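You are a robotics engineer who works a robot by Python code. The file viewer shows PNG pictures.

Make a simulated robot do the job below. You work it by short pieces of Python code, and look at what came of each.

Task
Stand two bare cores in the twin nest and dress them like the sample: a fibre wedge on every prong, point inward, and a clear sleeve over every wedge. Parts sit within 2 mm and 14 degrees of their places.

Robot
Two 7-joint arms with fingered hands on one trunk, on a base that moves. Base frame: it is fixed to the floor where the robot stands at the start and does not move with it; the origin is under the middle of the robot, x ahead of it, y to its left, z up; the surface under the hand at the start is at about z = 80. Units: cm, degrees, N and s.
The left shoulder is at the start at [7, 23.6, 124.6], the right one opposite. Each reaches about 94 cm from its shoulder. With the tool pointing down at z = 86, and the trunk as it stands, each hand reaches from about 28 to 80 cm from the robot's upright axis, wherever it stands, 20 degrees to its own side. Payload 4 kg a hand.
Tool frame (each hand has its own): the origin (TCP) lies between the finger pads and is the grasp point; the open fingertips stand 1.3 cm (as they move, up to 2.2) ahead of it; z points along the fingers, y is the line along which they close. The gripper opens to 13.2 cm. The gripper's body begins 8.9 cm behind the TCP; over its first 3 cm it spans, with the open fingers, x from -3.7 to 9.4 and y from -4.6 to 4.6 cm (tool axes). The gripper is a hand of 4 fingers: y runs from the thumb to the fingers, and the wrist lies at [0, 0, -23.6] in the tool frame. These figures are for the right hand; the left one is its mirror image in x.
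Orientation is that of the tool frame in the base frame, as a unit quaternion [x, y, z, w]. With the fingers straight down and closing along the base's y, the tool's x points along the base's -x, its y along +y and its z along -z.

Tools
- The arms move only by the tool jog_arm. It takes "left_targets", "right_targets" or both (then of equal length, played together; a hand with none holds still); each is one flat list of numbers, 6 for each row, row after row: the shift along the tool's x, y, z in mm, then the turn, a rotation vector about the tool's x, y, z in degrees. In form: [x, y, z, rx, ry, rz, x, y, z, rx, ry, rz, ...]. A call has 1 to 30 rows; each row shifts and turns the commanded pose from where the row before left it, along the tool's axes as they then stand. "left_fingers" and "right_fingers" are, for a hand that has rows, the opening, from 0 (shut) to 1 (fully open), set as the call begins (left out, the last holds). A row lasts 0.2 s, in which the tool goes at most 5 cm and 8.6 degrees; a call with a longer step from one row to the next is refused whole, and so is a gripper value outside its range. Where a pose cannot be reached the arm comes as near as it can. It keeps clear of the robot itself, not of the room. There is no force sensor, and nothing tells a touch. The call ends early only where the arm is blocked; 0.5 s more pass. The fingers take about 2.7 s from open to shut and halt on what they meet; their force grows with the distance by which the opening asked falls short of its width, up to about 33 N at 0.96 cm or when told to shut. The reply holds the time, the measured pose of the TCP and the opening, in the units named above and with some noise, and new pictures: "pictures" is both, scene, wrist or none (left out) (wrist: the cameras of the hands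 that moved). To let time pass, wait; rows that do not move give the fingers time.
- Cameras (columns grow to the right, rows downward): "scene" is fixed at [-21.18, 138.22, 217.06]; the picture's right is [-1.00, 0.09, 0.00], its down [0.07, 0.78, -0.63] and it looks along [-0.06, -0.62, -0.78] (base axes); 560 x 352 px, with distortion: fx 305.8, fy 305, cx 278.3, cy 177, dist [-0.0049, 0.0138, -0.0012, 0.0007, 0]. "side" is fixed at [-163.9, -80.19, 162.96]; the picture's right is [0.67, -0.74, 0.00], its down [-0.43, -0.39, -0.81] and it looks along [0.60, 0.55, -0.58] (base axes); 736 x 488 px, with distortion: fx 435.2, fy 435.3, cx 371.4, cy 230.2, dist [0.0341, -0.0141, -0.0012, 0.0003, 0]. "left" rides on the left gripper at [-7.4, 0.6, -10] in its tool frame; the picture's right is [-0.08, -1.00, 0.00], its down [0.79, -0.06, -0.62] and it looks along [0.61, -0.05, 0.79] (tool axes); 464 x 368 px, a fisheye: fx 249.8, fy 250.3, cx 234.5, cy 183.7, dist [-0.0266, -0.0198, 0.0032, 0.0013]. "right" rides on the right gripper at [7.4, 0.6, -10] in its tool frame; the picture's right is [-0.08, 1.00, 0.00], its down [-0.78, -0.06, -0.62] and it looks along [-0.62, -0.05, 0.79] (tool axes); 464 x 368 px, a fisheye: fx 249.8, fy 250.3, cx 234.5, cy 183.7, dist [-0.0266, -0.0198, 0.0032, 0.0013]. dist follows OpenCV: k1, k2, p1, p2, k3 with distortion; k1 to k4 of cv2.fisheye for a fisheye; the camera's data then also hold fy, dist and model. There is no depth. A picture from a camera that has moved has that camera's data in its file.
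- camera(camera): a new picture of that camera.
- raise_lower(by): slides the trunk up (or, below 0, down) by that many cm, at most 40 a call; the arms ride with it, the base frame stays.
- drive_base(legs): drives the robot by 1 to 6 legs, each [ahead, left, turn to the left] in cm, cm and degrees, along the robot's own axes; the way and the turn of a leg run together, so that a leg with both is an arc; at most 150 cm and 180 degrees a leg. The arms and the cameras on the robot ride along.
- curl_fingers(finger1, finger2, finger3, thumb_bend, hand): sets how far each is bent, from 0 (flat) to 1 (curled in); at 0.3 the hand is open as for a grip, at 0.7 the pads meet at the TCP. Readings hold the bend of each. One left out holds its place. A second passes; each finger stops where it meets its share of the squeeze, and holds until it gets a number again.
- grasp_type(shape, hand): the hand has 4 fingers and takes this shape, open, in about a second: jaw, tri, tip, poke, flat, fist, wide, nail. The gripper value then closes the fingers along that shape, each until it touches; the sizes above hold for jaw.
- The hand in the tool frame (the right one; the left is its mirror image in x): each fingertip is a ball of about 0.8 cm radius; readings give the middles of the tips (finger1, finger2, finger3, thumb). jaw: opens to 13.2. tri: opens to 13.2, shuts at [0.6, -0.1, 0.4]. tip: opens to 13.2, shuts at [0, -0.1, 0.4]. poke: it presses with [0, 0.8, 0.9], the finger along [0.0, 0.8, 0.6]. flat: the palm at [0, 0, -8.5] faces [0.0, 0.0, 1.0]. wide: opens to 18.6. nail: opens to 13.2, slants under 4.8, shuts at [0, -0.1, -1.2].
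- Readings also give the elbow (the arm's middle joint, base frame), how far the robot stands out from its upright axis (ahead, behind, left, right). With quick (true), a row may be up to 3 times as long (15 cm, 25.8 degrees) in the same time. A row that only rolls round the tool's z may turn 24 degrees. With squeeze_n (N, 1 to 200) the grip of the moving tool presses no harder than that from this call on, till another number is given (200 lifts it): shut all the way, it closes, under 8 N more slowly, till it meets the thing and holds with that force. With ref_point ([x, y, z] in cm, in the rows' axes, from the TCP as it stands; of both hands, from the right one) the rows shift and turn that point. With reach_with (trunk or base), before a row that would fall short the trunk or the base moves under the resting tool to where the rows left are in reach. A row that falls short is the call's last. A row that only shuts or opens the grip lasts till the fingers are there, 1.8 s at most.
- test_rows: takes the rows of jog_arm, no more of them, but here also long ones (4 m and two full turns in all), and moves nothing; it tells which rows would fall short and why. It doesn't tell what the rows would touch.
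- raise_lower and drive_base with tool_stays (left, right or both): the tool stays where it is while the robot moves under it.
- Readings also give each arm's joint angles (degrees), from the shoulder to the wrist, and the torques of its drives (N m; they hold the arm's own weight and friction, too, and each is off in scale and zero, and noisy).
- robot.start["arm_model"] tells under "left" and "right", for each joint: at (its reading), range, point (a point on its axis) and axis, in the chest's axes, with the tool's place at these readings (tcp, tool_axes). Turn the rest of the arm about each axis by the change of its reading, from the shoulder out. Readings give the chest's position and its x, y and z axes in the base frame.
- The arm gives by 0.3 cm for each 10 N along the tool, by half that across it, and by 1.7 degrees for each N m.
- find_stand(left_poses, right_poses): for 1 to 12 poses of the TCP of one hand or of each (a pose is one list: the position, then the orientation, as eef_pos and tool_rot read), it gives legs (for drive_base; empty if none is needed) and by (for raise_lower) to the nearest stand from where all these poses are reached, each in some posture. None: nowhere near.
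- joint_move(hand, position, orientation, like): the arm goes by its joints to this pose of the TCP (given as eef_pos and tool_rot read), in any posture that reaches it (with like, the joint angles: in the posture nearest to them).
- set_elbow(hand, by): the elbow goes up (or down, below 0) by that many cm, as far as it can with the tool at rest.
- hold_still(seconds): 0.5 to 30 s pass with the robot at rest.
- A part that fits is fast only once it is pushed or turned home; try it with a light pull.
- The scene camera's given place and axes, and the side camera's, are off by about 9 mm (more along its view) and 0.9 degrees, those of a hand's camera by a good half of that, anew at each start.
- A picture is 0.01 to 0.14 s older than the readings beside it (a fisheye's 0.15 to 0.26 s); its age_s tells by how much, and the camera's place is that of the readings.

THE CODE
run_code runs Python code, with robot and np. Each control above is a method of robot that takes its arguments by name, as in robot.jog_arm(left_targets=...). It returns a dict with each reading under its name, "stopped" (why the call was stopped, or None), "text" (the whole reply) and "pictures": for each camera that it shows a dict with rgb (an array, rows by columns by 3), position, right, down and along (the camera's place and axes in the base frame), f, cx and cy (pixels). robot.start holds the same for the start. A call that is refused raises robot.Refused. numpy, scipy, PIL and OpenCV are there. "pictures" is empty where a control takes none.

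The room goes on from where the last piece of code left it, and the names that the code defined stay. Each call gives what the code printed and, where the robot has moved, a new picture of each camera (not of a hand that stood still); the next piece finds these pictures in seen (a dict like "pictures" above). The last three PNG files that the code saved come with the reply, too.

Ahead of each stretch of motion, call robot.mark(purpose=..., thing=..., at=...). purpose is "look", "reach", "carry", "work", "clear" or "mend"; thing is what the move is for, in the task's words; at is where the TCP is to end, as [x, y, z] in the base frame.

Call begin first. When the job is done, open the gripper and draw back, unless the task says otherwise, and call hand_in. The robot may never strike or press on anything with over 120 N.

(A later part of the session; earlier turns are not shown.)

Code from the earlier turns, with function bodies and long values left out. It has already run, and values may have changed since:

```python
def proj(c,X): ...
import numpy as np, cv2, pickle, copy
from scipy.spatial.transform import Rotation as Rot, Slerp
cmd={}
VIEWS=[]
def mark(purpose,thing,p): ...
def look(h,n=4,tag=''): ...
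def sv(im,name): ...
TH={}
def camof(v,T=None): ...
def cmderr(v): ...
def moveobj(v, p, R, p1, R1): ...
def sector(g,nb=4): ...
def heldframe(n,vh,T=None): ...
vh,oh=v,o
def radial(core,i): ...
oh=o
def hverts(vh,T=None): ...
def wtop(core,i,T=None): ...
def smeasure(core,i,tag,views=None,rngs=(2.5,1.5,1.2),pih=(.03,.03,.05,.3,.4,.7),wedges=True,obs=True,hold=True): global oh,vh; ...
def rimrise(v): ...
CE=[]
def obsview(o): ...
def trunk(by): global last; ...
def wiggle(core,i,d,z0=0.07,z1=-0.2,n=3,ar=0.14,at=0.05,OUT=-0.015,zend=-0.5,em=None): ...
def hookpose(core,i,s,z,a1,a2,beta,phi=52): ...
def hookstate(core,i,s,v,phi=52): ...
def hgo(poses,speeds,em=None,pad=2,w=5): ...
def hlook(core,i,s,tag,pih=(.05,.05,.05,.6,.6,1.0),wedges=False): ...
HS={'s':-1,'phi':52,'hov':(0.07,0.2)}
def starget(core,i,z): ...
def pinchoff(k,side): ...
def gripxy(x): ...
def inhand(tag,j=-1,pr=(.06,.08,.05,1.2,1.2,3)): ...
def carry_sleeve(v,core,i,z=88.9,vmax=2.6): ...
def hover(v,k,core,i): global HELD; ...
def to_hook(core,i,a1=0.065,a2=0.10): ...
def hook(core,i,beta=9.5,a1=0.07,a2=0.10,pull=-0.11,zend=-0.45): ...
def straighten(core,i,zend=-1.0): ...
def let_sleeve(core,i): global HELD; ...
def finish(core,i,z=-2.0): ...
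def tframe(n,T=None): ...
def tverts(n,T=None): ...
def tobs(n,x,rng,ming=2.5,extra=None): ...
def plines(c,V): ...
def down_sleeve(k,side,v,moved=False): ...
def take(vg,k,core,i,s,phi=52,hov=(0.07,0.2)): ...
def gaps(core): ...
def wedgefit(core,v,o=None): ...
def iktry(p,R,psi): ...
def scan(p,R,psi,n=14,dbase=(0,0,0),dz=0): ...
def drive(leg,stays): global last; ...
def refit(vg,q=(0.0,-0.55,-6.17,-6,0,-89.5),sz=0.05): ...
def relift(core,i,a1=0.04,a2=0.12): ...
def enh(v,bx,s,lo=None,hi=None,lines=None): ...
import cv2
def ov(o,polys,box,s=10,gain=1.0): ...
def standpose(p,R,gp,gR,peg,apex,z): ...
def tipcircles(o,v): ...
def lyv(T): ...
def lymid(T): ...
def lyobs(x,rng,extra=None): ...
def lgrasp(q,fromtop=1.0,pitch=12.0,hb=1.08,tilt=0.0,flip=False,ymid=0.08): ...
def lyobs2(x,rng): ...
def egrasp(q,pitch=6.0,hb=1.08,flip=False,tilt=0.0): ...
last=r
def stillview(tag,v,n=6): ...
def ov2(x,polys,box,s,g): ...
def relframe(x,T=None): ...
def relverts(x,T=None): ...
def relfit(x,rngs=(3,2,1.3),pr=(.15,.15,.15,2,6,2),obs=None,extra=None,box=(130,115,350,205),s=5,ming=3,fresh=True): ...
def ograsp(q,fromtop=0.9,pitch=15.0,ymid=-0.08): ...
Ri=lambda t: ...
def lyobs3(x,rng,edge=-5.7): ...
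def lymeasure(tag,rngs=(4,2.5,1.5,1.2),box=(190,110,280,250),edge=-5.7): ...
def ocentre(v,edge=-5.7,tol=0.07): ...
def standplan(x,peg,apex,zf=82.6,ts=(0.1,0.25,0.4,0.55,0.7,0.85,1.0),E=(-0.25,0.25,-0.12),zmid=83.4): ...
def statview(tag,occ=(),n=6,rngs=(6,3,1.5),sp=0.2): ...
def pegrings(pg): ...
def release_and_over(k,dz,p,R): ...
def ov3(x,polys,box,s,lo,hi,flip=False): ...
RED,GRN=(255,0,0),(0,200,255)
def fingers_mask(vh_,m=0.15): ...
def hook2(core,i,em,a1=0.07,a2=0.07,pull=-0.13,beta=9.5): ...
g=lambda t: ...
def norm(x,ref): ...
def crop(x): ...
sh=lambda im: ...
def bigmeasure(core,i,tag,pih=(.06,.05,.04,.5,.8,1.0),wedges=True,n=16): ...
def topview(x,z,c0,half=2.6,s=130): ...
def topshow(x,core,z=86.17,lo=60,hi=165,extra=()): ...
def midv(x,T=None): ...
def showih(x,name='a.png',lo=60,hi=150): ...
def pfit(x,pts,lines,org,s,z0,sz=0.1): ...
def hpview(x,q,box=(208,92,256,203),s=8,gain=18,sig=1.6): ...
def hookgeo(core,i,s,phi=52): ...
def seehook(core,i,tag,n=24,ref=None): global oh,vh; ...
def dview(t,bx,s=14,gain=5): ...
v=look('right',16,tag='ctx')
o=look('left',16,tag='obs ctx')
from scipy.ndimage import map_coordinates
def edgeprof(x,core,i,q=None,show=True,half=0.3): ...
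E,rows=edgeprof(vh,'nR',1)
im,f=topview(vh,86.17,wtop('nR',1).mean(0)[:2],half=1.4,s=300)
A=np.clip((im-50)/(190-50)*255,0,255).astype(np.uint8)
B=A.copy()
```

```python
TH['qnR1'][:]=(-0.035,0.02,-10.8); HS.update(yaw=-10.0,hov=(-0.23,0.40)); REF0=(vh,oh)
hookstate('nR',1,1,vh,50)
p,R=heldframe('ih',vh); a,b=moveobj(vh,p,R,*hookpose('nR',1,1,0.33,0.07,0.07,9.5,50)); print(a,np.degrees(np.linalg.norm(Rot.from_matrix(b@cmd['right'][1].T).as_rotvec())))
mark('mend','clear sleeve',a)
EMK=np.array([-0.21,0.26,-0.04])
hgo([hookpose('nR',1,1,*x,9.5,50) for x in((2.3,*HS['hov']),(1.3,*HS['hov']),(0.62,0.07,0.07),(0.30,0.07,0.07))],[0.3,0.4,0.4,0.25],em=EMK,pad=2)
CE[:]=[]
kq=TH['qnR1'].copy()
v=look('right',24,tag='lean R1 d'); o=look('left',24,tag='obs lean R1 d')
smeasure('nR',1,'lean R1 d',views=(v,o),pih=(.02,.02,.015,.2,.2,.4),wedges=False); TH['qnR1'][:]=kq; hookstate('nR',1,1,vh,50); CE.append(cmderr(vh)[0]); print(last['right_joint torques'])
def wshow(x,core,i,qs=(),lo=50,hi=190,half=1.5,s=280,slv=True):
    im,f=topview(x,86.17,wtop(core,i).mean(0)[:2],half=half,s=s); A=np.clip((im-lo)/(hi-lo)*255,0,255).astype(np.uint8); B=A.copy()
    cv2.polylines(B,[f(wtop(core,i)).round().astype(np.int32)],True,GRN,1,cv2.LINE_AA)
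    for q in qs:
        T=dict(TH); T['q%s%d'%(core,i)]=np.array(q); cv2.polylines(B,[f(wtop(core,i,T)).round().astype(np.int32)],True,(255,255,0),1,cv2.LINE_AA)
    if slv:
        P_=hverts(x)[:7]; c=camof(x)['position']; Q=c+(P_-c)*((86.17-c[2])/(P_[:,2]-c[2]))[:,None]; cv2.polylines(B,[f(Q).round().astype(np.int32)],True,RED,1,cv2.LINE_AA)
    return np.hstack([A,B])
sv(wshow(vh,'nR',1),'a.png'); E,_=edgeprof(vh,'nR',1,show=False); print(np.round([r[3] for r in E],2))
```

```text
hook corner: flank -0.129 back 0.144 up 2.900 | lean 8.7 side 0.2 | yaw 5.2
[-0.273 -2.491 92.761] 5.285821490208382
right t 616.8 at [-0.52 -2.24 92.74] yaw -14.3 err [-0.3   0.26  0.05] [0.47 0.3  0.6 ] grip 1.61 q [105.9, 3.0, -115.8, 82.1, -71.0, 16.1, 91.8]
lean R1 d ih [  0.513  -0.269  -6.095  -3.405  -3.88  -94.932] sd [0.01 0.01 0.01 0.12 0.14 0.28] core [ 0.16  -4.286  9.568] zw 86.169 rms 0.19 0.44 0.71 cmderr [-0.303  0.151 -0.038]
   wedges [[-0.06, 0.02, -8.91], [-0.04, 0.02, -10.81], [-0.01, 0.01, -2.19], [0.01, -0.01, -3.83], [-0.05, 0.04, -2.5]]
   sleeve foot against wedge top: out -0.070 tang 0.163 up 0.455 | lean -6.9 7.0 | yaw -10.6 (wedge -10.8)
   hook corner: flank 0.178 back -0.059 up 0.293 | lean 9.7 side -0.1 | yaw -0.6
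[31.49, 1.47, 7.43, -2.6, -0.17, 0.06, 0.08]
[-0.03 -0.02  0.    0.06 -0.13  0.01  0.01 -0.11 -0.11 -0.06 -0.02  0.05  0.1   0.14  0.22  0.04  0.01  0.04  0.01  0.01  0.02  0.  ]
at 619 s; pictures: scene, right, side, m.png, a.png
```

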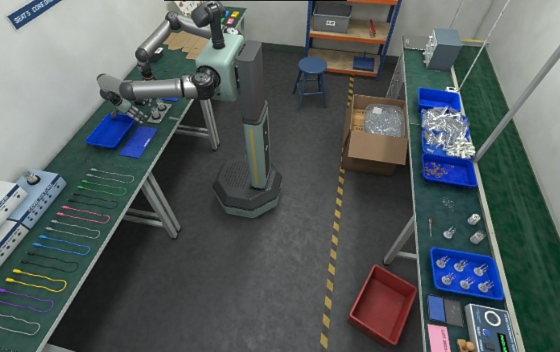

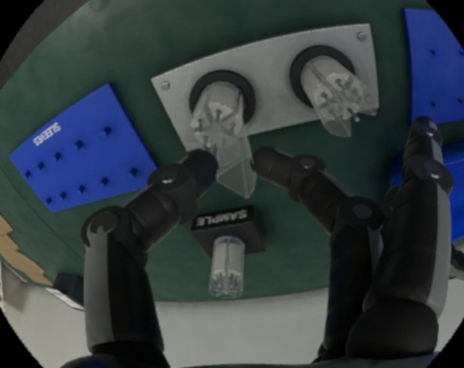

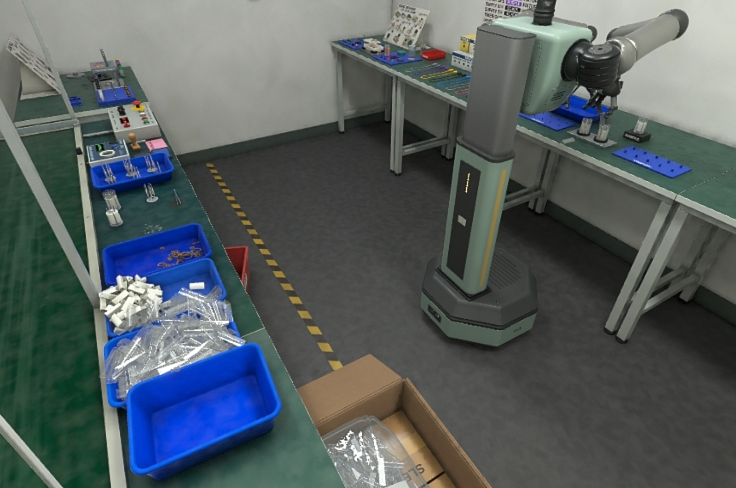

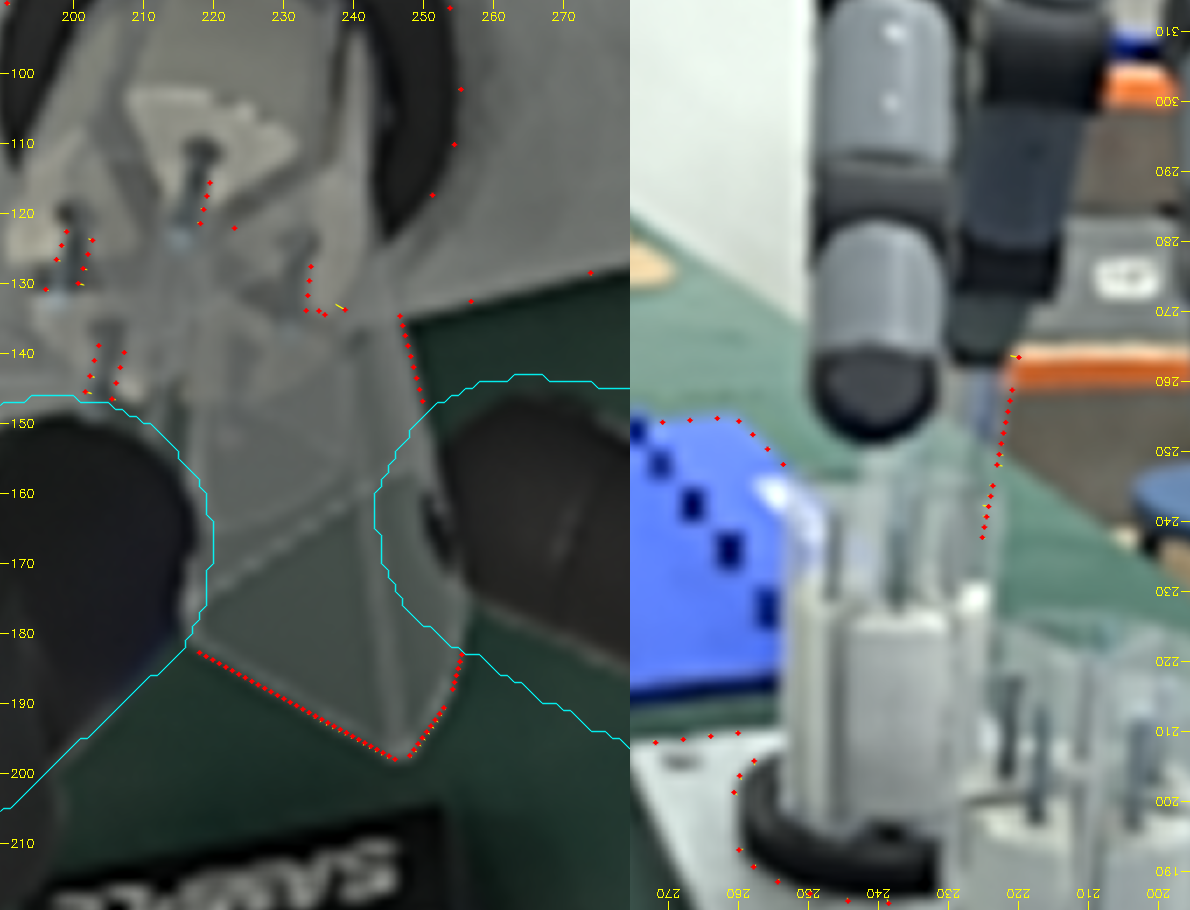

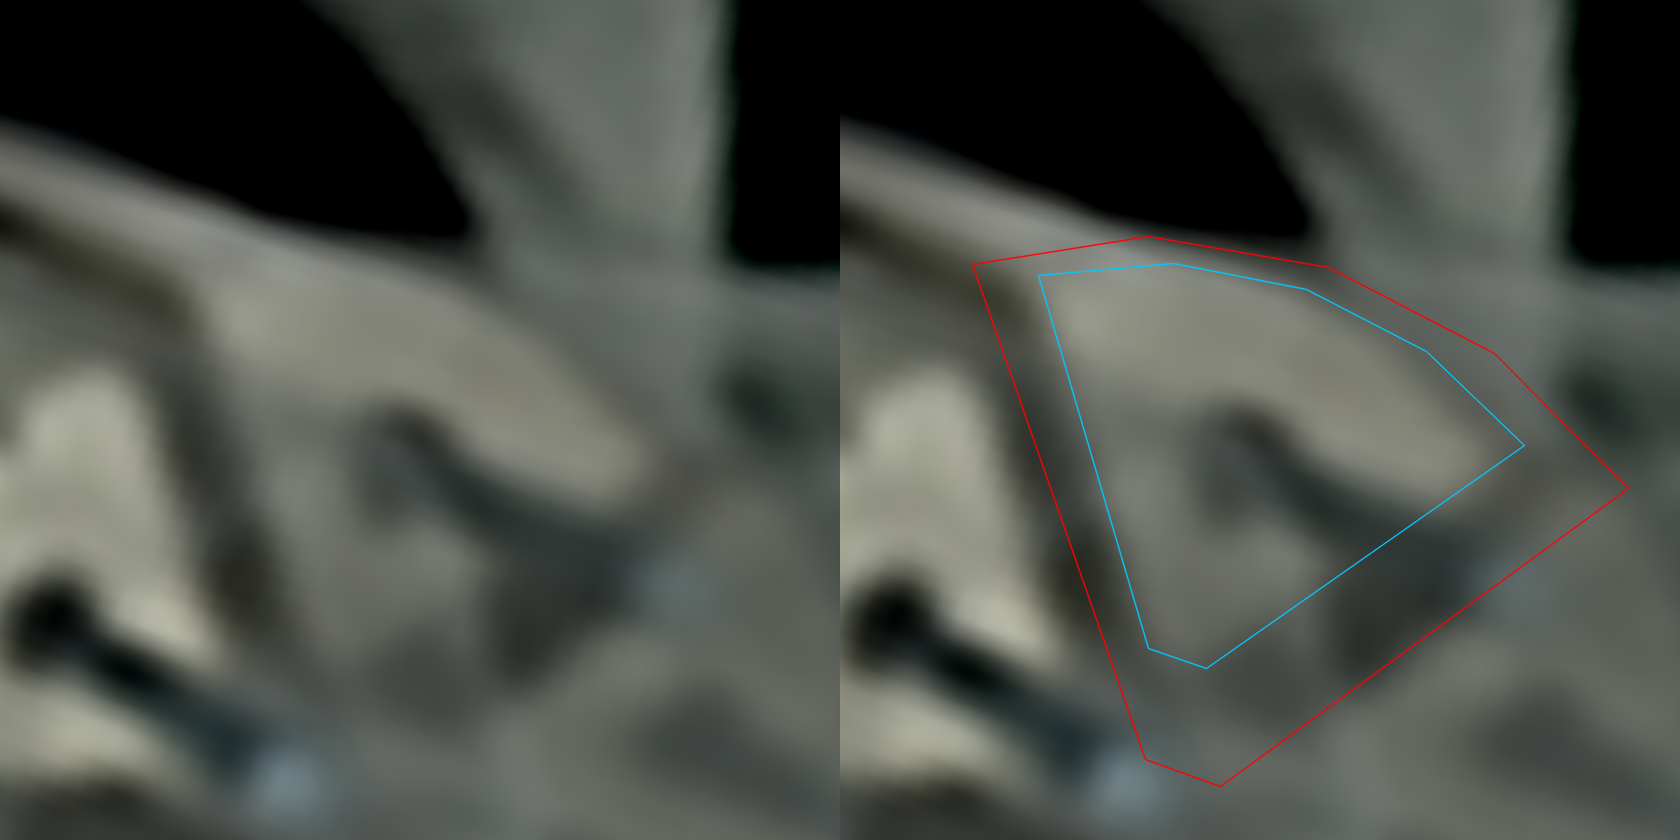

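```python
print(type(VIEWS),len(VIEWS)); L_=list(VIEWS.values()) if isinstance(VIEWS,dict) else list(VIEWS)
print([k for k in L_[-2].keys()])
prev=None; rowsd=[]
for x in L_:
    if x.get('cam',x.get('name'))not in('right',None): pass
    try:
        if 'obs' in (x.get('tag') or ''): continue
        if 'v%d'%x['id'] not in TH: continue
        e,er=cmderr(x); c=x['cmd'][0]
    except Exception as ex: continue
    if c[2]>96 or abs(c[1])>10: prev=None; continue
    if prev is not None and np.linalg.norm(c-prev[0])>1e-3: rowsd.append((x['tag'],c-prev[0],e,e-prev[1],er))
    prev=(c,e)
for r in rowsd[-60:]: print('%-22s'%r[0],'d',r[1].round(2),'err',r[2].round(2),'derr',r[3].round(2),'rot',r[4].round(2))
```

```text
<class 'list'> 474
['position', 'right', 'down', 'along', 'f', 'cx', 'cy', 'fy', 'dist', 'model', 'age_s', 'rgb', 'rgbf', 'hand', 'tag', 'cmd', 'read', 'id', 'tool0', 'hm']
in b                   d [ 0.    0.   -0.35] err [-0.06 -0.   -0.13] derr [ 0.02 -0.08 -0.03] rot [-0.02  0.07 -0.19]
deep                   d [-0.01  0.09 -2.23] err [-0.19  0.02 -0.02] derr [-0.13  0.03  0.11] rot [0.02 0.34 0.15]
up s nL1               d [0.1  0.01 2.2 ] err [-0.12  0.14 -0.07] derr [ 0.07  0.12 -0.05] rot [0.09 0.31 0.14]
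mouth 0                d [ 0.57  0.09 -2.69] err [ 0.01 -0.11 -0.16] derr [ 0.21 -0.18 -0.21] rot [0.19 0.19 0.1 ]
mouth 1                d [-0.15  0.18  0.11] err [ 0.08 -0.05 -0.21] derr [ 0.07  0.05 -0.05] rot [0.18 0.17 0.1 ]
mouth 2                d [-0.08 -0.04  0.05] err [ 0.    0.01 -0.12] derr [-0.08  0.07  0.1 ] rot [0.14 0.15 0.09]
mouth 3                d [ 0.07 -0.06 -0.1 ] err [-0.1  -0.06 -0.11] derr [-0.11 -0.07  0.01] rot [0.14 0.21 0.11]
mouth 1                d [ 0.1   0.08 -0.03] err [-0.11 -0.11 -0.12] derr [-0.   -0.05 -0.01] rot [0.17 0.16 0.09]
in                     d [ 0.    0.   -0.43] err [-0.04 -0.06 -0.15] derr [ 0.07  0.06 -0.03] rot [0.2  0.23 0.1 ]
mouth                  d [ 0.03 -0.03  0.  ] err [-0.02 -0.01 -0.23] derr [ 0.12  0.03 -0.05] rot [ 0.39 -0.02  0.19]
mouth                  d [0.   0.   0.15] err [-0.05 -0.04 -0.19] derr [-0.03 -0.03  0.04] rot [ 0.38 -0.03  0.22]
in                     d [-0.05 -0.05 -0.7 ] err [-0.08 -0.12 -0.06] derr [-0.03 -0.08  0.13] rot [0.41 0.02 0.25]
hooked                 d [ 0.05  0.19 -0.74] err [ 0.04 -0.01 -0.07] derr [0.11 0.05 0.05] rot [ 0.24  0.1  -0.  ]
straight               d [ 0.63  0.65 -0.66] err [-0.06  0.01 -0.22] derr [-0.1   0.02 -0.15] rot [ 0.14  0.05 -0.03]
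deep                   d [-0.01  0.01 -1.  ] err [-0.02 -0.09 -0.23] derr [ 0.04 -0.11 -0.01] rot [0.12 0.   0.05]
up s nL2               d [0.  0.  2.2] err [-0.17 -0.17 -0.27] derr [-0.15 -0.08 -0.04] rot [0.17 0.03 0.05]
lean nL3               d [-0.01  0.1  -2.24] err [-0.25  0.04 -0.13] derr [-0.14 -0.04 -0.03] rot [-0.36  0.04 -0.14]
hooked                 d [-0.13  0.13 -0.79] err [-0.15  0.06 -0.11] derr [0.09 0.02 0.03] rot [-0.44  0.15  0.13]
straight               d [-0.46  0.8  -0.63] err [-0.09 -0.   -0.15] derr [ 0.07 -0.07 -0.05] rot [-0.21  0.22 -0.2 ]
deep                   d [-0.02 -0.   -0.99] err [-0.14  0.06 -0.12] derr [-0.05  0.06  0.03] rot [ 0.09  0.23 -0.21]
up s nL3               d [0.  0.  2.2] err [-0.28 -0.12 -0.17] derr [-0.15 -0.18 -0.05] rot [ 0.15  0.2  -0.24]
lean nR2               d [ 0.02 -0.19 -2.35] err [-0.07  0.17 -0.03] derr [-0.09 -0.1  -0.06] rot [-0.15 -0.24  0.03]
hooked                 d [ 0.17  0.14 -0.77] err [-0.05  0.07 -0.02] derr [ 0.02 -0.1   0.01] rot [-0.19 -0.04 -0.06]
straight               d [ 0.92  0.43 -0.6 ] err [-0.06 -0.04 -0.07] derr [-0.01 -0.11 -0.04] rot [-0.2  -0.22 -0.08]
deep                   d [ 0.02  0.17 -0.97] err [ 0.06  0.04 -0.13] derr [ 0.11  0.08 -0.06] rot [ 0.05 -0.2  -0.02]
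up s nR2               d [0.  0.  2.2] err [-0.06 -0.01 -0.03] derr [-0.11 -0.05  0.1 ] rot [-0.06 -0.16 -0.05]
lean nR3               d [-0.03  0.08 -2.29] err [-0.13  0.03 -0.08] derr [-0.05  0.02  0.02] rot [-0.14  0.2   0.04]
hooked                 d [-0.04  0.2  -0.77] err [-0.12  0.03 -0.01] derr [0.01 0.   0.07] rot [-0.34  0.35 -0.15]
straight               d [-0.08  0.98 -0.66] err [-0.14 -0.01 -0.03] derr [-0.02 -0.04 -0.02] rot [-0.01  0.12 -0.2 ]
deep                   d [-0.01 -0.02 -1.1 ] err [-0.04  0.04 -0.13] derr [ 0.1   0.05 -0.1 ] rot [-0.18  0.01 -0.02]
up s nR3               d [0.  0.  2.2] err [-0.11  0.07 -0.05] derr [-0.07  0.03  0.08] rot [-0.16 -0.18 -0.06]
lean nL4               d [-0.06 -0.1  -2.2 ] err [-0.17  0.07 -0.06] derr [0.02 0.04 0.14] rot [-0.3   0.18  0.25]
hooked                 d [-0.19 -0.13 -0.8 ] err [-0.17  0.17 -0.19] derr [ 0.    0.1  -0.13] rot [-0.12 -0.06 -0.02]
straight               d [-0.93 -0.23 -0.66] err [-0.23  0.07 -0.2 ] derr [-0.07 -0.1  -0.01] rot [-0.37  0.14  0.02]
deep                   d [ 0.03 -0.01 -0.84] err [-0.18  0.12 -0.03] derr [0.06 0.05 0.17] rot [-0.07 -0.06  0.3 ]
up s nL4               d [0.  0.  2.2] err [-0.3   0.06 -0.02] derr [-0.12 -0.06  0.01] rot [-0.06  0.12  0.31]
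lean nR4               d [-0.1  -0.02 -2.27] err [-0.34  0.08 -0.03] derr [-0.17  0.01 -0.06] rot [0.02 0.04 0.33]
hooked                 d [-0.07  0.   -0.75] err [-0.33  0.18 -0.01] derr [0.01 0.1  0.02] rot [0.01 0.1  0.47]
again                  d [0.33 0.02 0.72] err [-0.37  0.14  0.  ] derr [-0.04 -0.04  0.01] rot [0.06 0.17 0.53]
hooked                 d [-0.04  0.01 -0.78] err [-0.33  0.06 -0.01] derr [ 0.04 -0.06 -0.  ] rot [ 0.01 -0.11  0.31]
straight               d [-0.95  0.2  -0.63] err [-0.4   0.02 -0.12] derr [-0.06 -0.05 -0.11] rot [-0.13  0.25  0.51]
deep                   d [-0.01  0.   -0.99] err [-0.32  0.04 -0.04] derr [0.07 0.03 0.08] rot [-0.28  0.18  0.58]
up s nR4               d [0.  0.  2.2] err [-0.29  0.11 -0.07] derr [ 0.03  0.07 -0.03] rot [-0.08  0.11  0.47]
lean nR0               d [ 0.13 -0.07 -2.3 ] err [-0.33  0.2   0.01] derr [ 0.04 -0.18 -0.13] rot [ 0.09 -0.01  0.59]
hooked                 d [-0.07 -0.17 -0.83] err [-0.36  0.4  -0.03] derr [-0.03  0.2  -0.04] rot [0.14 0.24 0.26]
straight               d [-0.53 -0.82 -0.6 ] err [-0.49  0.3  -0.08] derr [-0.13 -0.1  -0.04] rot [0.07 0.14 0.4 ]
deep                   d [ 0.09  0.01 -0.99] err [-0.41  0.34 -0.04] derr [0.08 0.04 0.04] rot [0.   0.1  0.59]
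up s nR0               d [0.  0.  2.2] err [-0.32  0.28 -0.18] derr [ 0.09 -0.06 -0.14] rot [0.01 0.12 0.65]
lean nR1               d [ 0.1  -0.24 -2.17] err [-0.27  0.3  -0.04] derr [-0.01  0.07  0.  ] rot [0.25 0.03 0.56]
hooked                 d [-0.25 -0.07 -0.81] err [-0.22  0.25  0.01] derr [ 0.05 -0.04  0.05] rot [0.22 0.22 0.53]
again                  d [0.   0.   0.65] err [-0.18  0.23 -0.07] derr [ 0.04 -0.02 -0.08] rot [0.21 0.26 0.53]
lean2                  d [ 0.33 -0.26 -0.14] err [-0.16  0.26 -0.08] derr [ 0.02  0.02 -0.01] rot [0.07 0.06 0.49]
hooked                 d [-0.29 -0.01 -0.67] err [-0.23  0.27  0.1 ] derr [-0.07  0.02  0.18] rot [0.22 0.29 0.5 ]
again2                 d [0.  0.  0.7] err [-0.26  0.25 -0.05] derr [-0.03 -0.03 -0.14] rot [0.24 0.32 0.48]
lean3                  d [-1.32  0.43 -0.07] err [-0.3   0.29  0.  ] derr [-0.04  0.04  0.05] rot [0.23 0.04 0.49]
dip3                   d [-0.03 -0.   -0.35] err [-0.27  0.22 -0.1 ] derr [ 0.03 -0.07 -0.11] rot [0.09 0.31 0.47]
pull3                  d [ 0.2  -0.09  0.03] err [-0.24  0.22 -0.07] derr [ 0.03 -0.    0.04] rot [0.29 0.27 0.36]
down3                  d [-0.05  0.02 -0.22] err [-0.19  0.31 -0.03] derr [0.06 0.09 0.04] rot [0.42 0.3  0.37]
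clear1                 d [0.02 0.15 3.3 ] err [-0.15  0.25 -0.08] derr [ 0.03 -0.06 -0.05] rot [0.48 0.3  0.37]
lean R1 d              d [-0.23 -0.06 -2.64] err [-0.3   0.15 -0.04] derr [-0.14 -0.1   0.04] rot [0.41 0.16 0.65]
at 619 s; pictures: none, as the robot has not moved
```

```python
EMK=np.array([-0.25,0.235,-0.04]); IH0=np.array([0.505,-0.255,-6.094,-3.3,-3.82,-94.75]); TH['ih'][:]=IH0; TH['nR'][:]=0.5*(TH['nR']+[0.15,-4.288,TH['nR'][2],0,0,9.2]); TH['qnR1'][:]=(-0.04,0.015,-10.8)
hookstate('nR',1,1,vh,50); REF1=(vh,oh); tq0=np.array(last['right_joint torques'])
mark('mend','clear sleeve',cmd['right'][0]-[0,0,0.45])
hgo([hookpose('nR',1,1,*x,9.5,50) for x in((0.15,0.08,0.07),(0.0,0.08,0.07),(-0.145,0.075,0.07))],[0.13,0.1,0.08],em=EMK,pad=2,w=2)
def stepsee(core,i,tag,ref,n=24):
    global vh,oh
    kq=TH['q%s%d'%(core,i)].copy(); kc=TH[core].copy(); k=TH['ih'].copy()
    v=look('right',n,tag=tag); o=look('left',n,tag='obs '+tag)
    smeasure(core,i,tag,views=(v,o),pih=(.02,.02,.015,.2,.2,.4),wedges=False); TH['q%s%d'%(core,i)][:]=kq; kn=TH['ih'].copy(); hookstate(core,i,HS['s'],vh,HS['phi'])
    TH['ih'][:]=k; TH[core][:]=0.5*(TH[core]+kc); print('   with the old grip:'); hs=hookstate(core,i,HS['s'],vh,HS['phi']); CE.append(cmderr(vh)[0]); print('   torques',last['right_joint torques'],'rim',rimrise(vh))
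    E,_=edgeprof(vh,core,i,show=False); o_=np.round([r[3] for r in E],2); print('   edges',o_[:7],o_[7:15],o_[15:])
    sv(wshow(vh,core,i),'a.png')
    W=wtop(core,i); w=proj(camof(oh),W.mean(0)).round().astype(int); bx=(w[0]-18,w[1]-30,w[0]+18,w[1]+28); Z=ov3(oh,[(hverts(vh)[:7],RED),(W,GRN)],bx,13,60,240,True)
    cr=lambda x:cv2.resize(x['rgbf'][bx[1]:bx[3],bx[0]:bx[2]].astype(np.float32),None,fx=13,fy=13,interpolation=cv2.INTER_CUBIC)[::-1,::-1]/x['rgbf'][150:200,215:260].mean()*ref['rgbf'][150:200,215:260].mean()
    sv(np.hstack([Z,np.clip(128+4*(cr(oh)-cr(ref)),0,255).astype(np.uint8)]),'b.png'); return hs,kn
hs,kn=stepsee('nR',1,'dip4',REF1[1])
```

```text
hook corner: flank 0.175 back -0.042 up 0.294 | lean 9.6 side -0.0 | yaw -0.2
right t 620.5 at [-0.44 -2.15 92.34] yaw -14.3 err [-0.23  0.34  0.08] [0.34 0.23 0.36] grip 1.61 q [105.5, 2.7, -115.9, 81.9, -70.8, 15.7, 91.9]
dip4 ih [  0.525  -0.279  -6.094  -3.497  -3.981 -95.067] sd [0.01 0.01 0.01 0.11 0.14 0.28] core [ 0.168 -4.292  9.358] zw 86.178 rms 0.19 0.77 0.20 cmderr [-0.329  0.228 -0.051]
   wedges [[-0.06, 0.02, -8.91], [-0.03, 0.02, -10.49], [-0.01, 0.01, -2.19], [0.01, -0.01, -3.83], [-0.05, 0.04, -2.5]]
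   sleeve foot against wedge top: out 0.010 tang 0.181 up -0.001 | lean -7.0 7.0 | yaw -10.5 (wedge -10.5)
   hook corner: flank 0.148 back 0.029 up -0.166 | lean 9.9 side -0.0 | yaw -0.5
   with the old grip:
   hook corner: flank 0.152 back 0.051 up -0.165 | lean 9.6 side -0.0 | yaw -0.2
   torques [31.01, 1.44, 7.25, -2.5, -0.12, 0.02, 0.09] rim [ 0.   -0.05  0.01 -0.48 -0.   -0.89]
   edges [-0.03 -0.01  0.    0.01 -0.05  0.    0.01] [0.18 0.02 0.02 0.02 0.03 0.06 0.22 0.22] [-0.03 -0.04 -0.06 -0.05 -0.04 -0.05 -0.06]
at 621 s; pictures: scene, right, side, m.png, a.png, b.png
```

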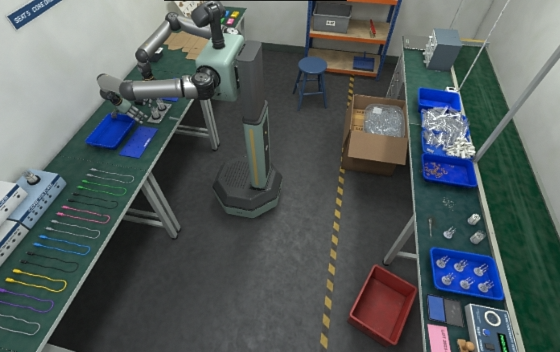

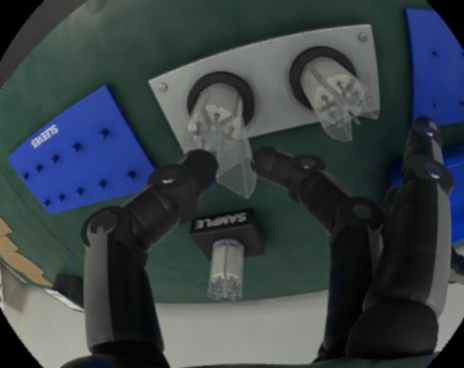

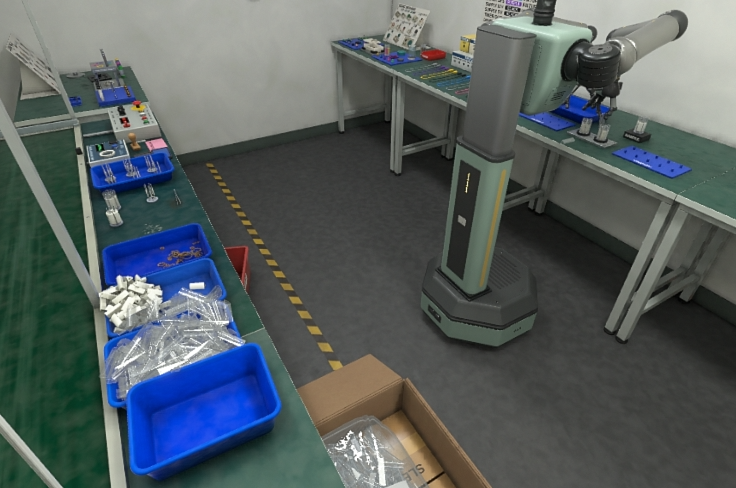

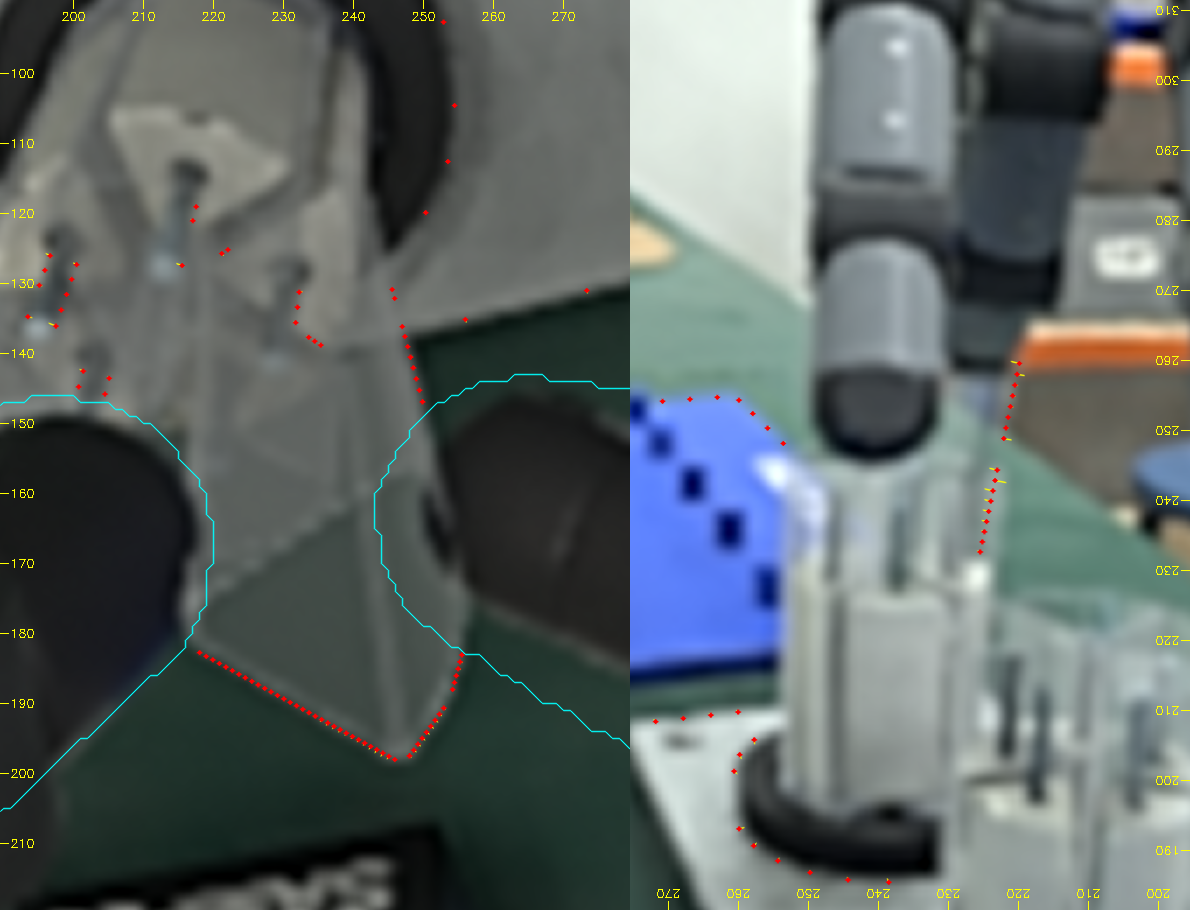

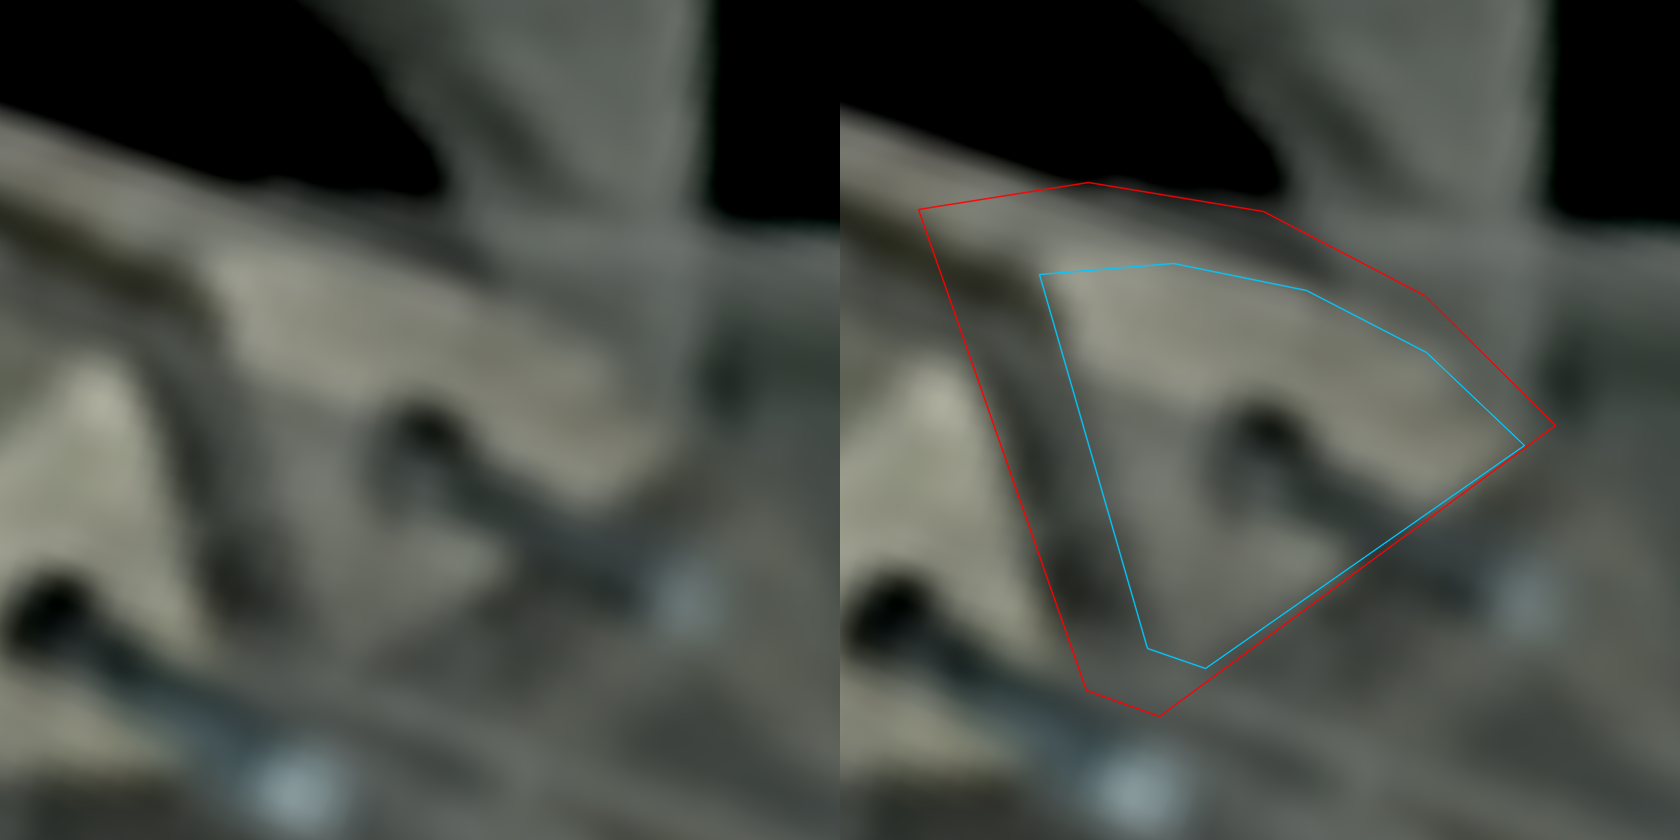

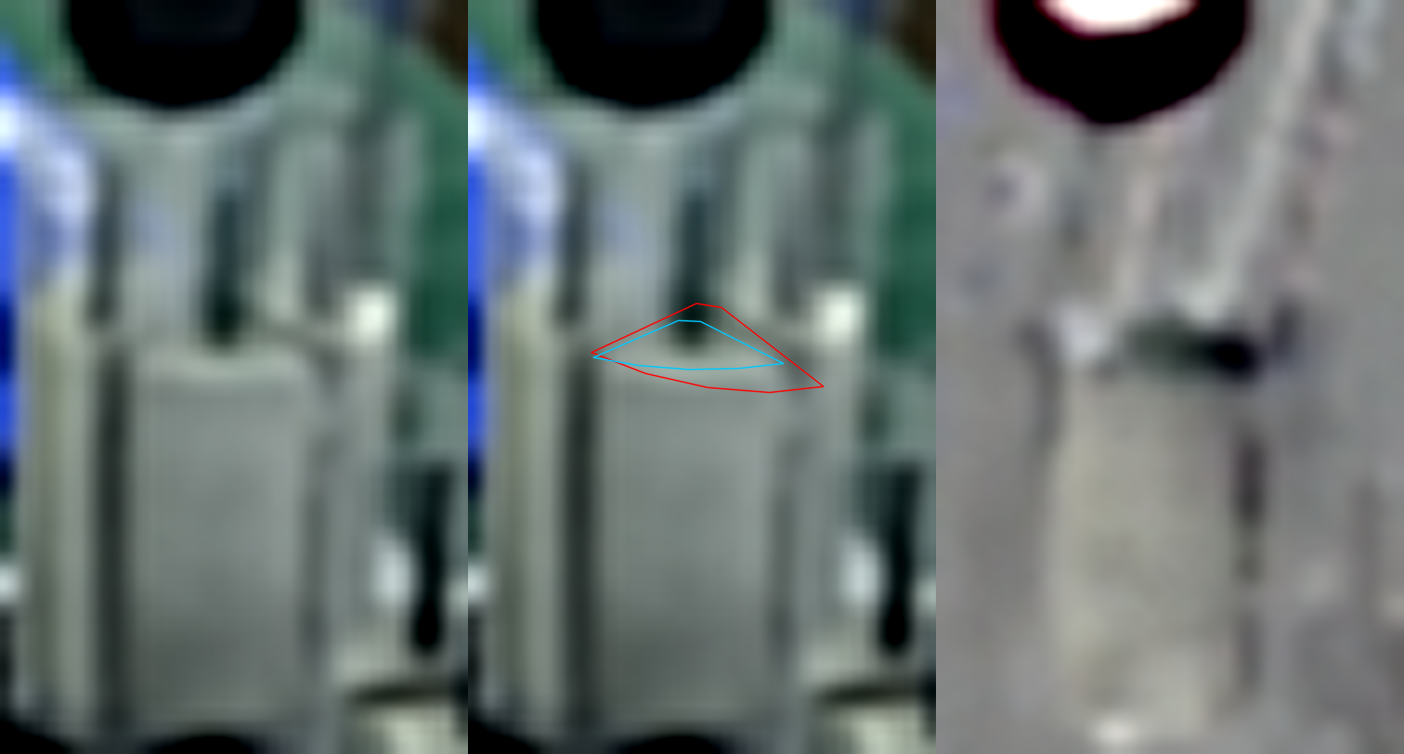

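```python
EMK=np.array([-0.27,0.235,-0.045]); REF2=(vh,oh); TH['qnR1'][:]=(-0.025,0.03,-10.0)
mark('mend','clear sleeve',cmd['right'][0]+[0.2,-0.25,0])
hgo([hookpose('nR',1,1,*x,9.5,50) for x in((-0.15,0.0,-0.04),(-0.16,-0.15,-0.16))],[0.1,0.1],em=EMK,pad=2,w=2)
hs,kn=stepsee('nR',1,'pull4',REF2[1])
```

```text
right t 622.0 at [-0.12 -2.22 92.35] yaw -14.3 err [-0.26  0.49  0.09] [0.19 0.12 0.15] grip 1.61 q [105.5, 2.7, -116.1, 81.0, -70.8, 16.1, 91.1]
pull4 ih [  0.498  -0.247  -6.081  -3.167  -3.712 -94.855] sd [0.02 0.01 0.01 0.11 0.14 0.27] core [ 0.184 -4.315  9.388] zw 86.185 rms 0.11 0.80 0.16 cmderr [-0.317  0.309  0.01 ]
   wedges [[-0.06, 0.02, -8.91], [-0.02, 0.02, -10.29], [-0.01, 0.01, -2.19], [0.01, -0.01, -3.83], [-0.05, 0.04, -2.5]]
   sleeve foot against wedge top: out -0.027 tang -0.151 up 0.064 | lean -6.9 6.7 | yaw -10.4 (wedge -10.3)
   hook corner: flank -0.137 back -0.065 up -0.097 | lean 9.6 side 0.1 | yaw -0.4
   with the old grip:
   hook corner: flank -0.144 back -0.091 up -0.112 | lean 9.7 side 0.1 | yaw -0.3
   torques [31.11, 1.19, 7.25, -2.82, -0.11, 0.01, 0.07] rim [-0.    0.01  0.02  0.15  0.   -0.19]
   edges [-0.07 -0.08 -0.04  0.02 -0.12  0.03  0.06] [-0.04  0.03  0.03 -0.01  0.01  0.22  0.22  0.22] [-0.08 -0.07 -0.07 -0.04  0.    0.04  0.08]
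at 622 s; pictures: scene, right, side, m.png, a.png, b.png
```

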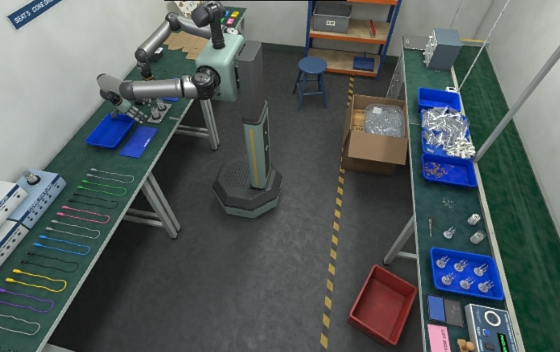

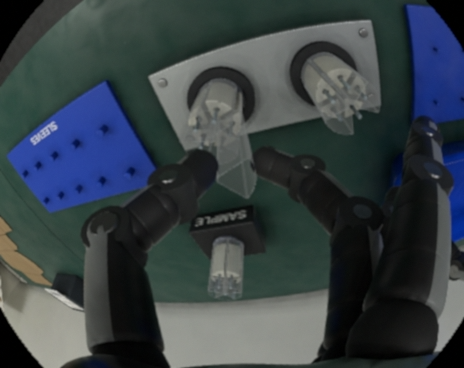

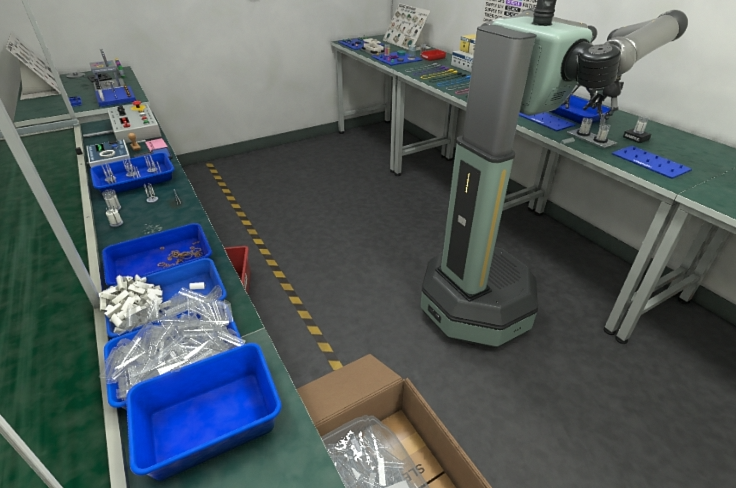

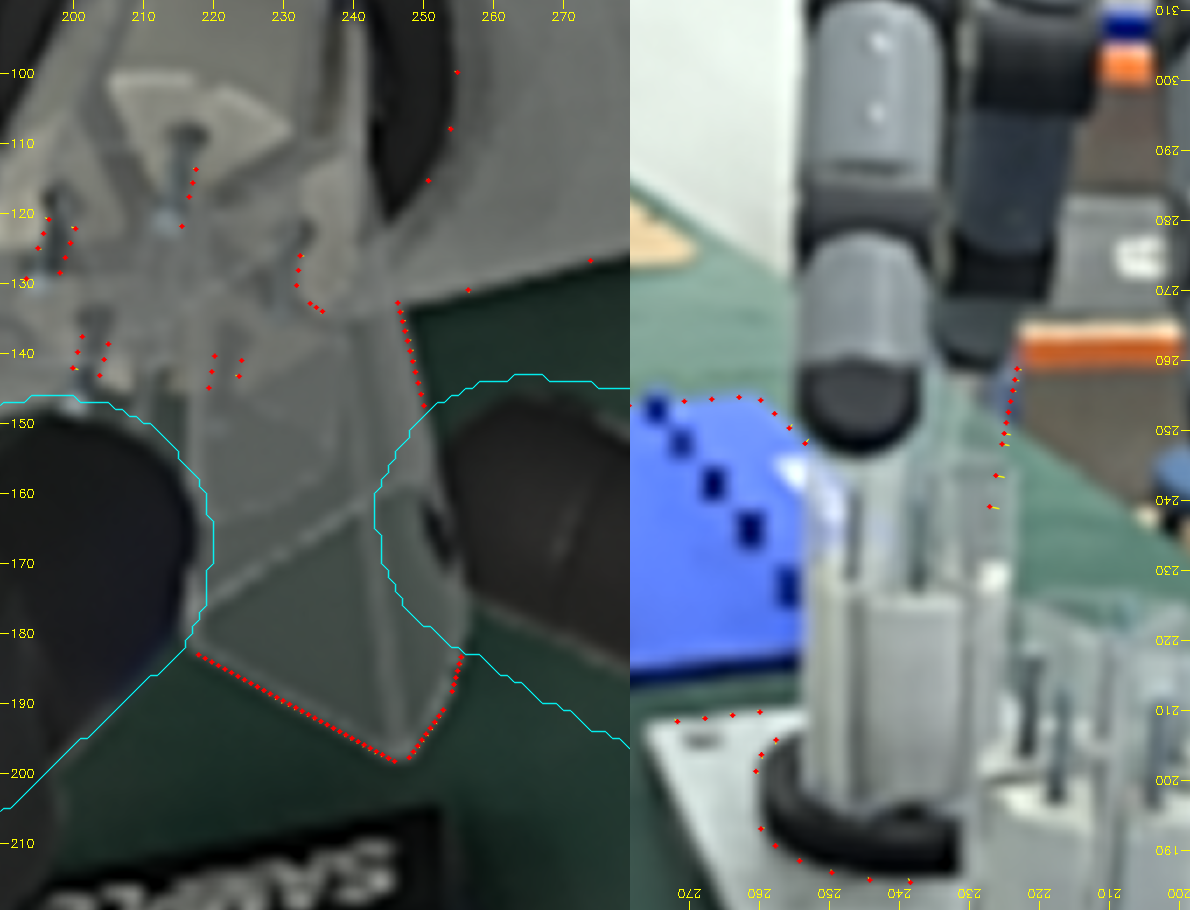

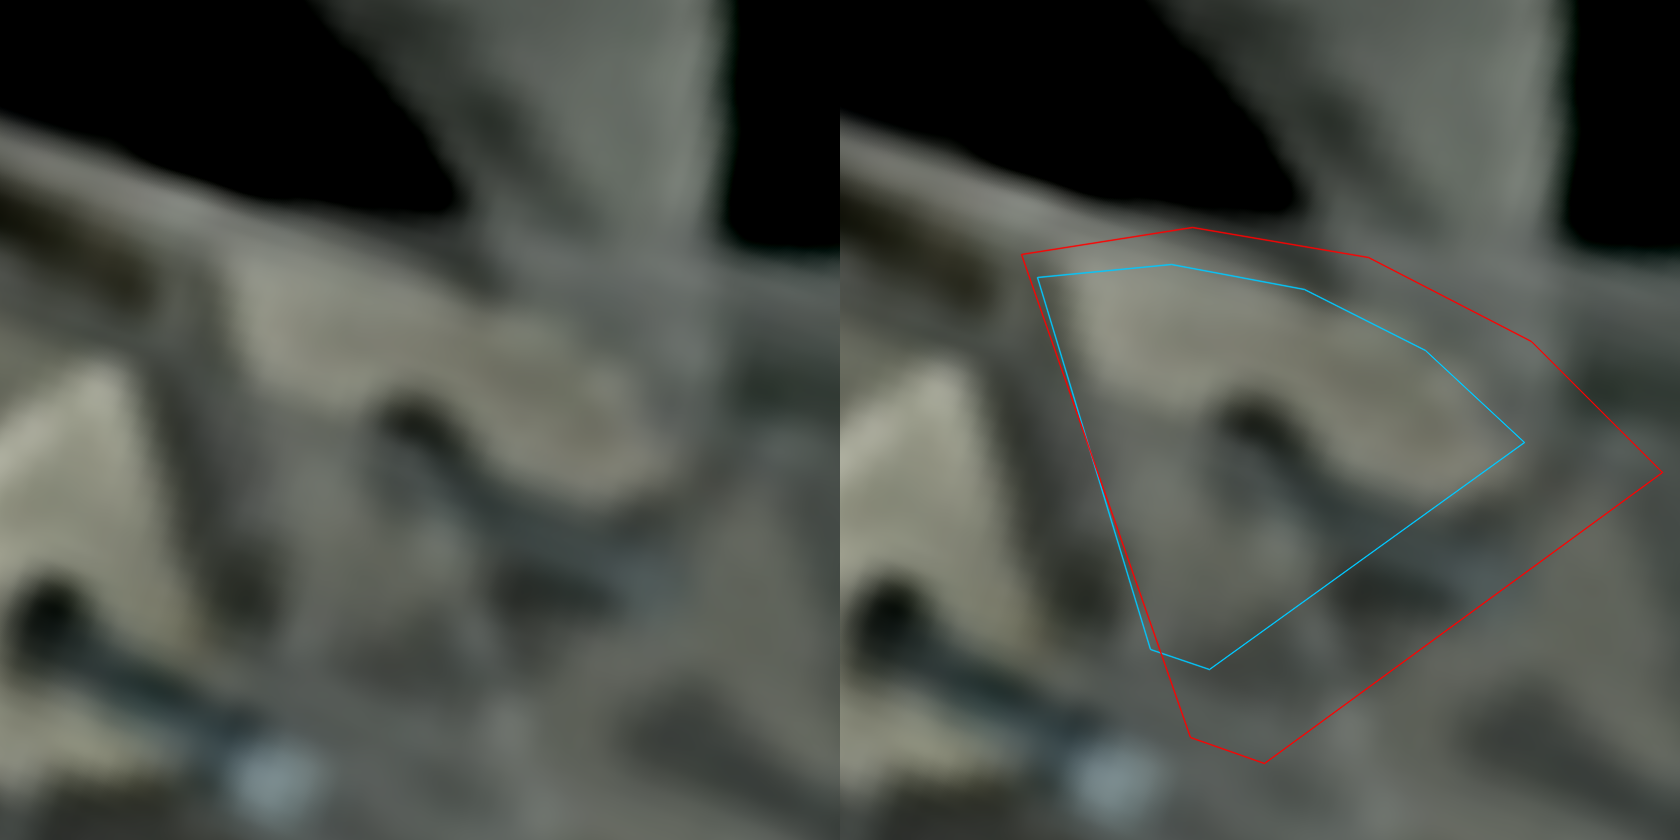

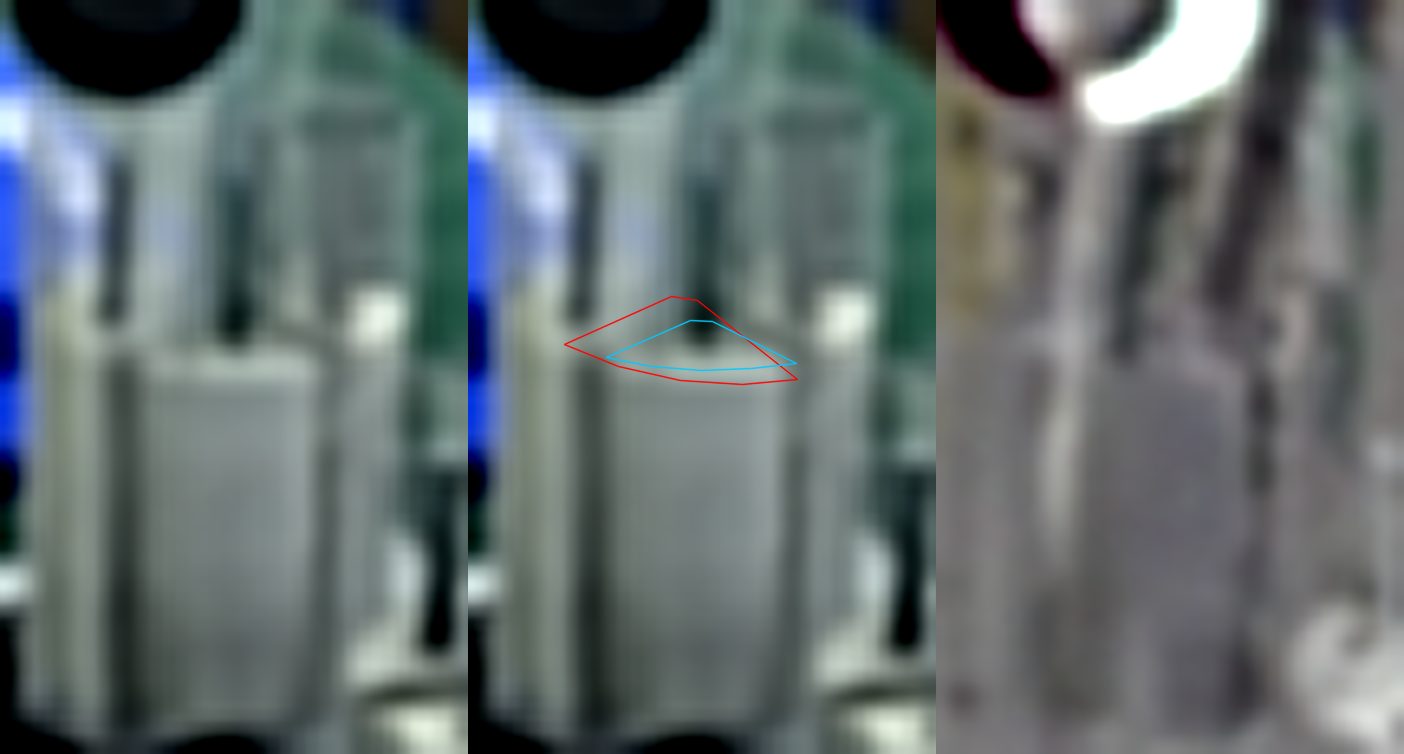

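```python
EMK=np.array([-0.29,0.26,-0.03]); REF3=(vh,oh); TH['qnR1'][:]=(-0.025,0.03,-10.0); TH['nR'][:2]=(0.16,-4.292)
mark('mend','clear sleeve',cmd['right'][0]+[0,0,-0.3])
hgo([hookpose('nR',1,1,*x,9.5,50) for x in((-0.20,-0.11,-0.15),(-0.32,-0.11,-0.15),(-0.43,-0.09,-0.12))],[0.06,0.06,0.08],em=EMK,pad=2,w=2)
hs,kn=stepsee('nR',1,'down4',REF3[1])
```

```text
right t 623.5 at [-0.11 -2.41 92.09] yaw -13.8 err [-0.19  0.28  0.11] [0.46 0.43 0.35] grip 1.61 q [105.1, 2.8, -116.3, 80.4, -70.5, 16.6, 90.0]
down4 ih [  0.517  -0.277  -6.072  -3.542  -3.553 -94.367] sd [0.01 0.01 0.01 0.12 0.14 0.28] core [ 0.187 -4.303  8.872] zw 86.185 rms 0.31 0.75 0.11 cmderr [-0.253  0.258  0.025]
   wedges [[-0.06, 0.02, -8.91], [-0.02, 0.02, -10.32], [-0.01, 0.01, -2.19], [0.01, -0.01, -3.83], [-0.05, 0.04, -2.5]]
   sleeve foot against wedge top: out -0.078 tang -0.104 up -0.200 | lean -6.1 6.8 | yaw -8.8 (wedge -10.3)
   hook corner: flank -0.052 back -0.125 up -0.350 | lean 9.1 side -0.4 | yaw 1.1
   with the old grip:
   hook corner: flank -0.078 back -0.100 up -0.376 | lean 9.1 side -0.1 | yaw 0.5
   torques [29.94, 1.57, 6.82, -2.95, -0.08, -0.03, 0.06] rim [ 0.   -0.07  0.08 -0.67 -0.    0.39]
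   edges [ 0.03  0.04  0.06  0.08 -0.14  0.05  0.05] [ 0.22 -0.11 -0.06 -0.03  0.15  0.07  0.12  0.21] [-0.02 -0.07 -0.05 -0.04 -0.06 -0.07 -0.05]
at 624 s; pictures: scene, side, m.png, a.png, b.png
```

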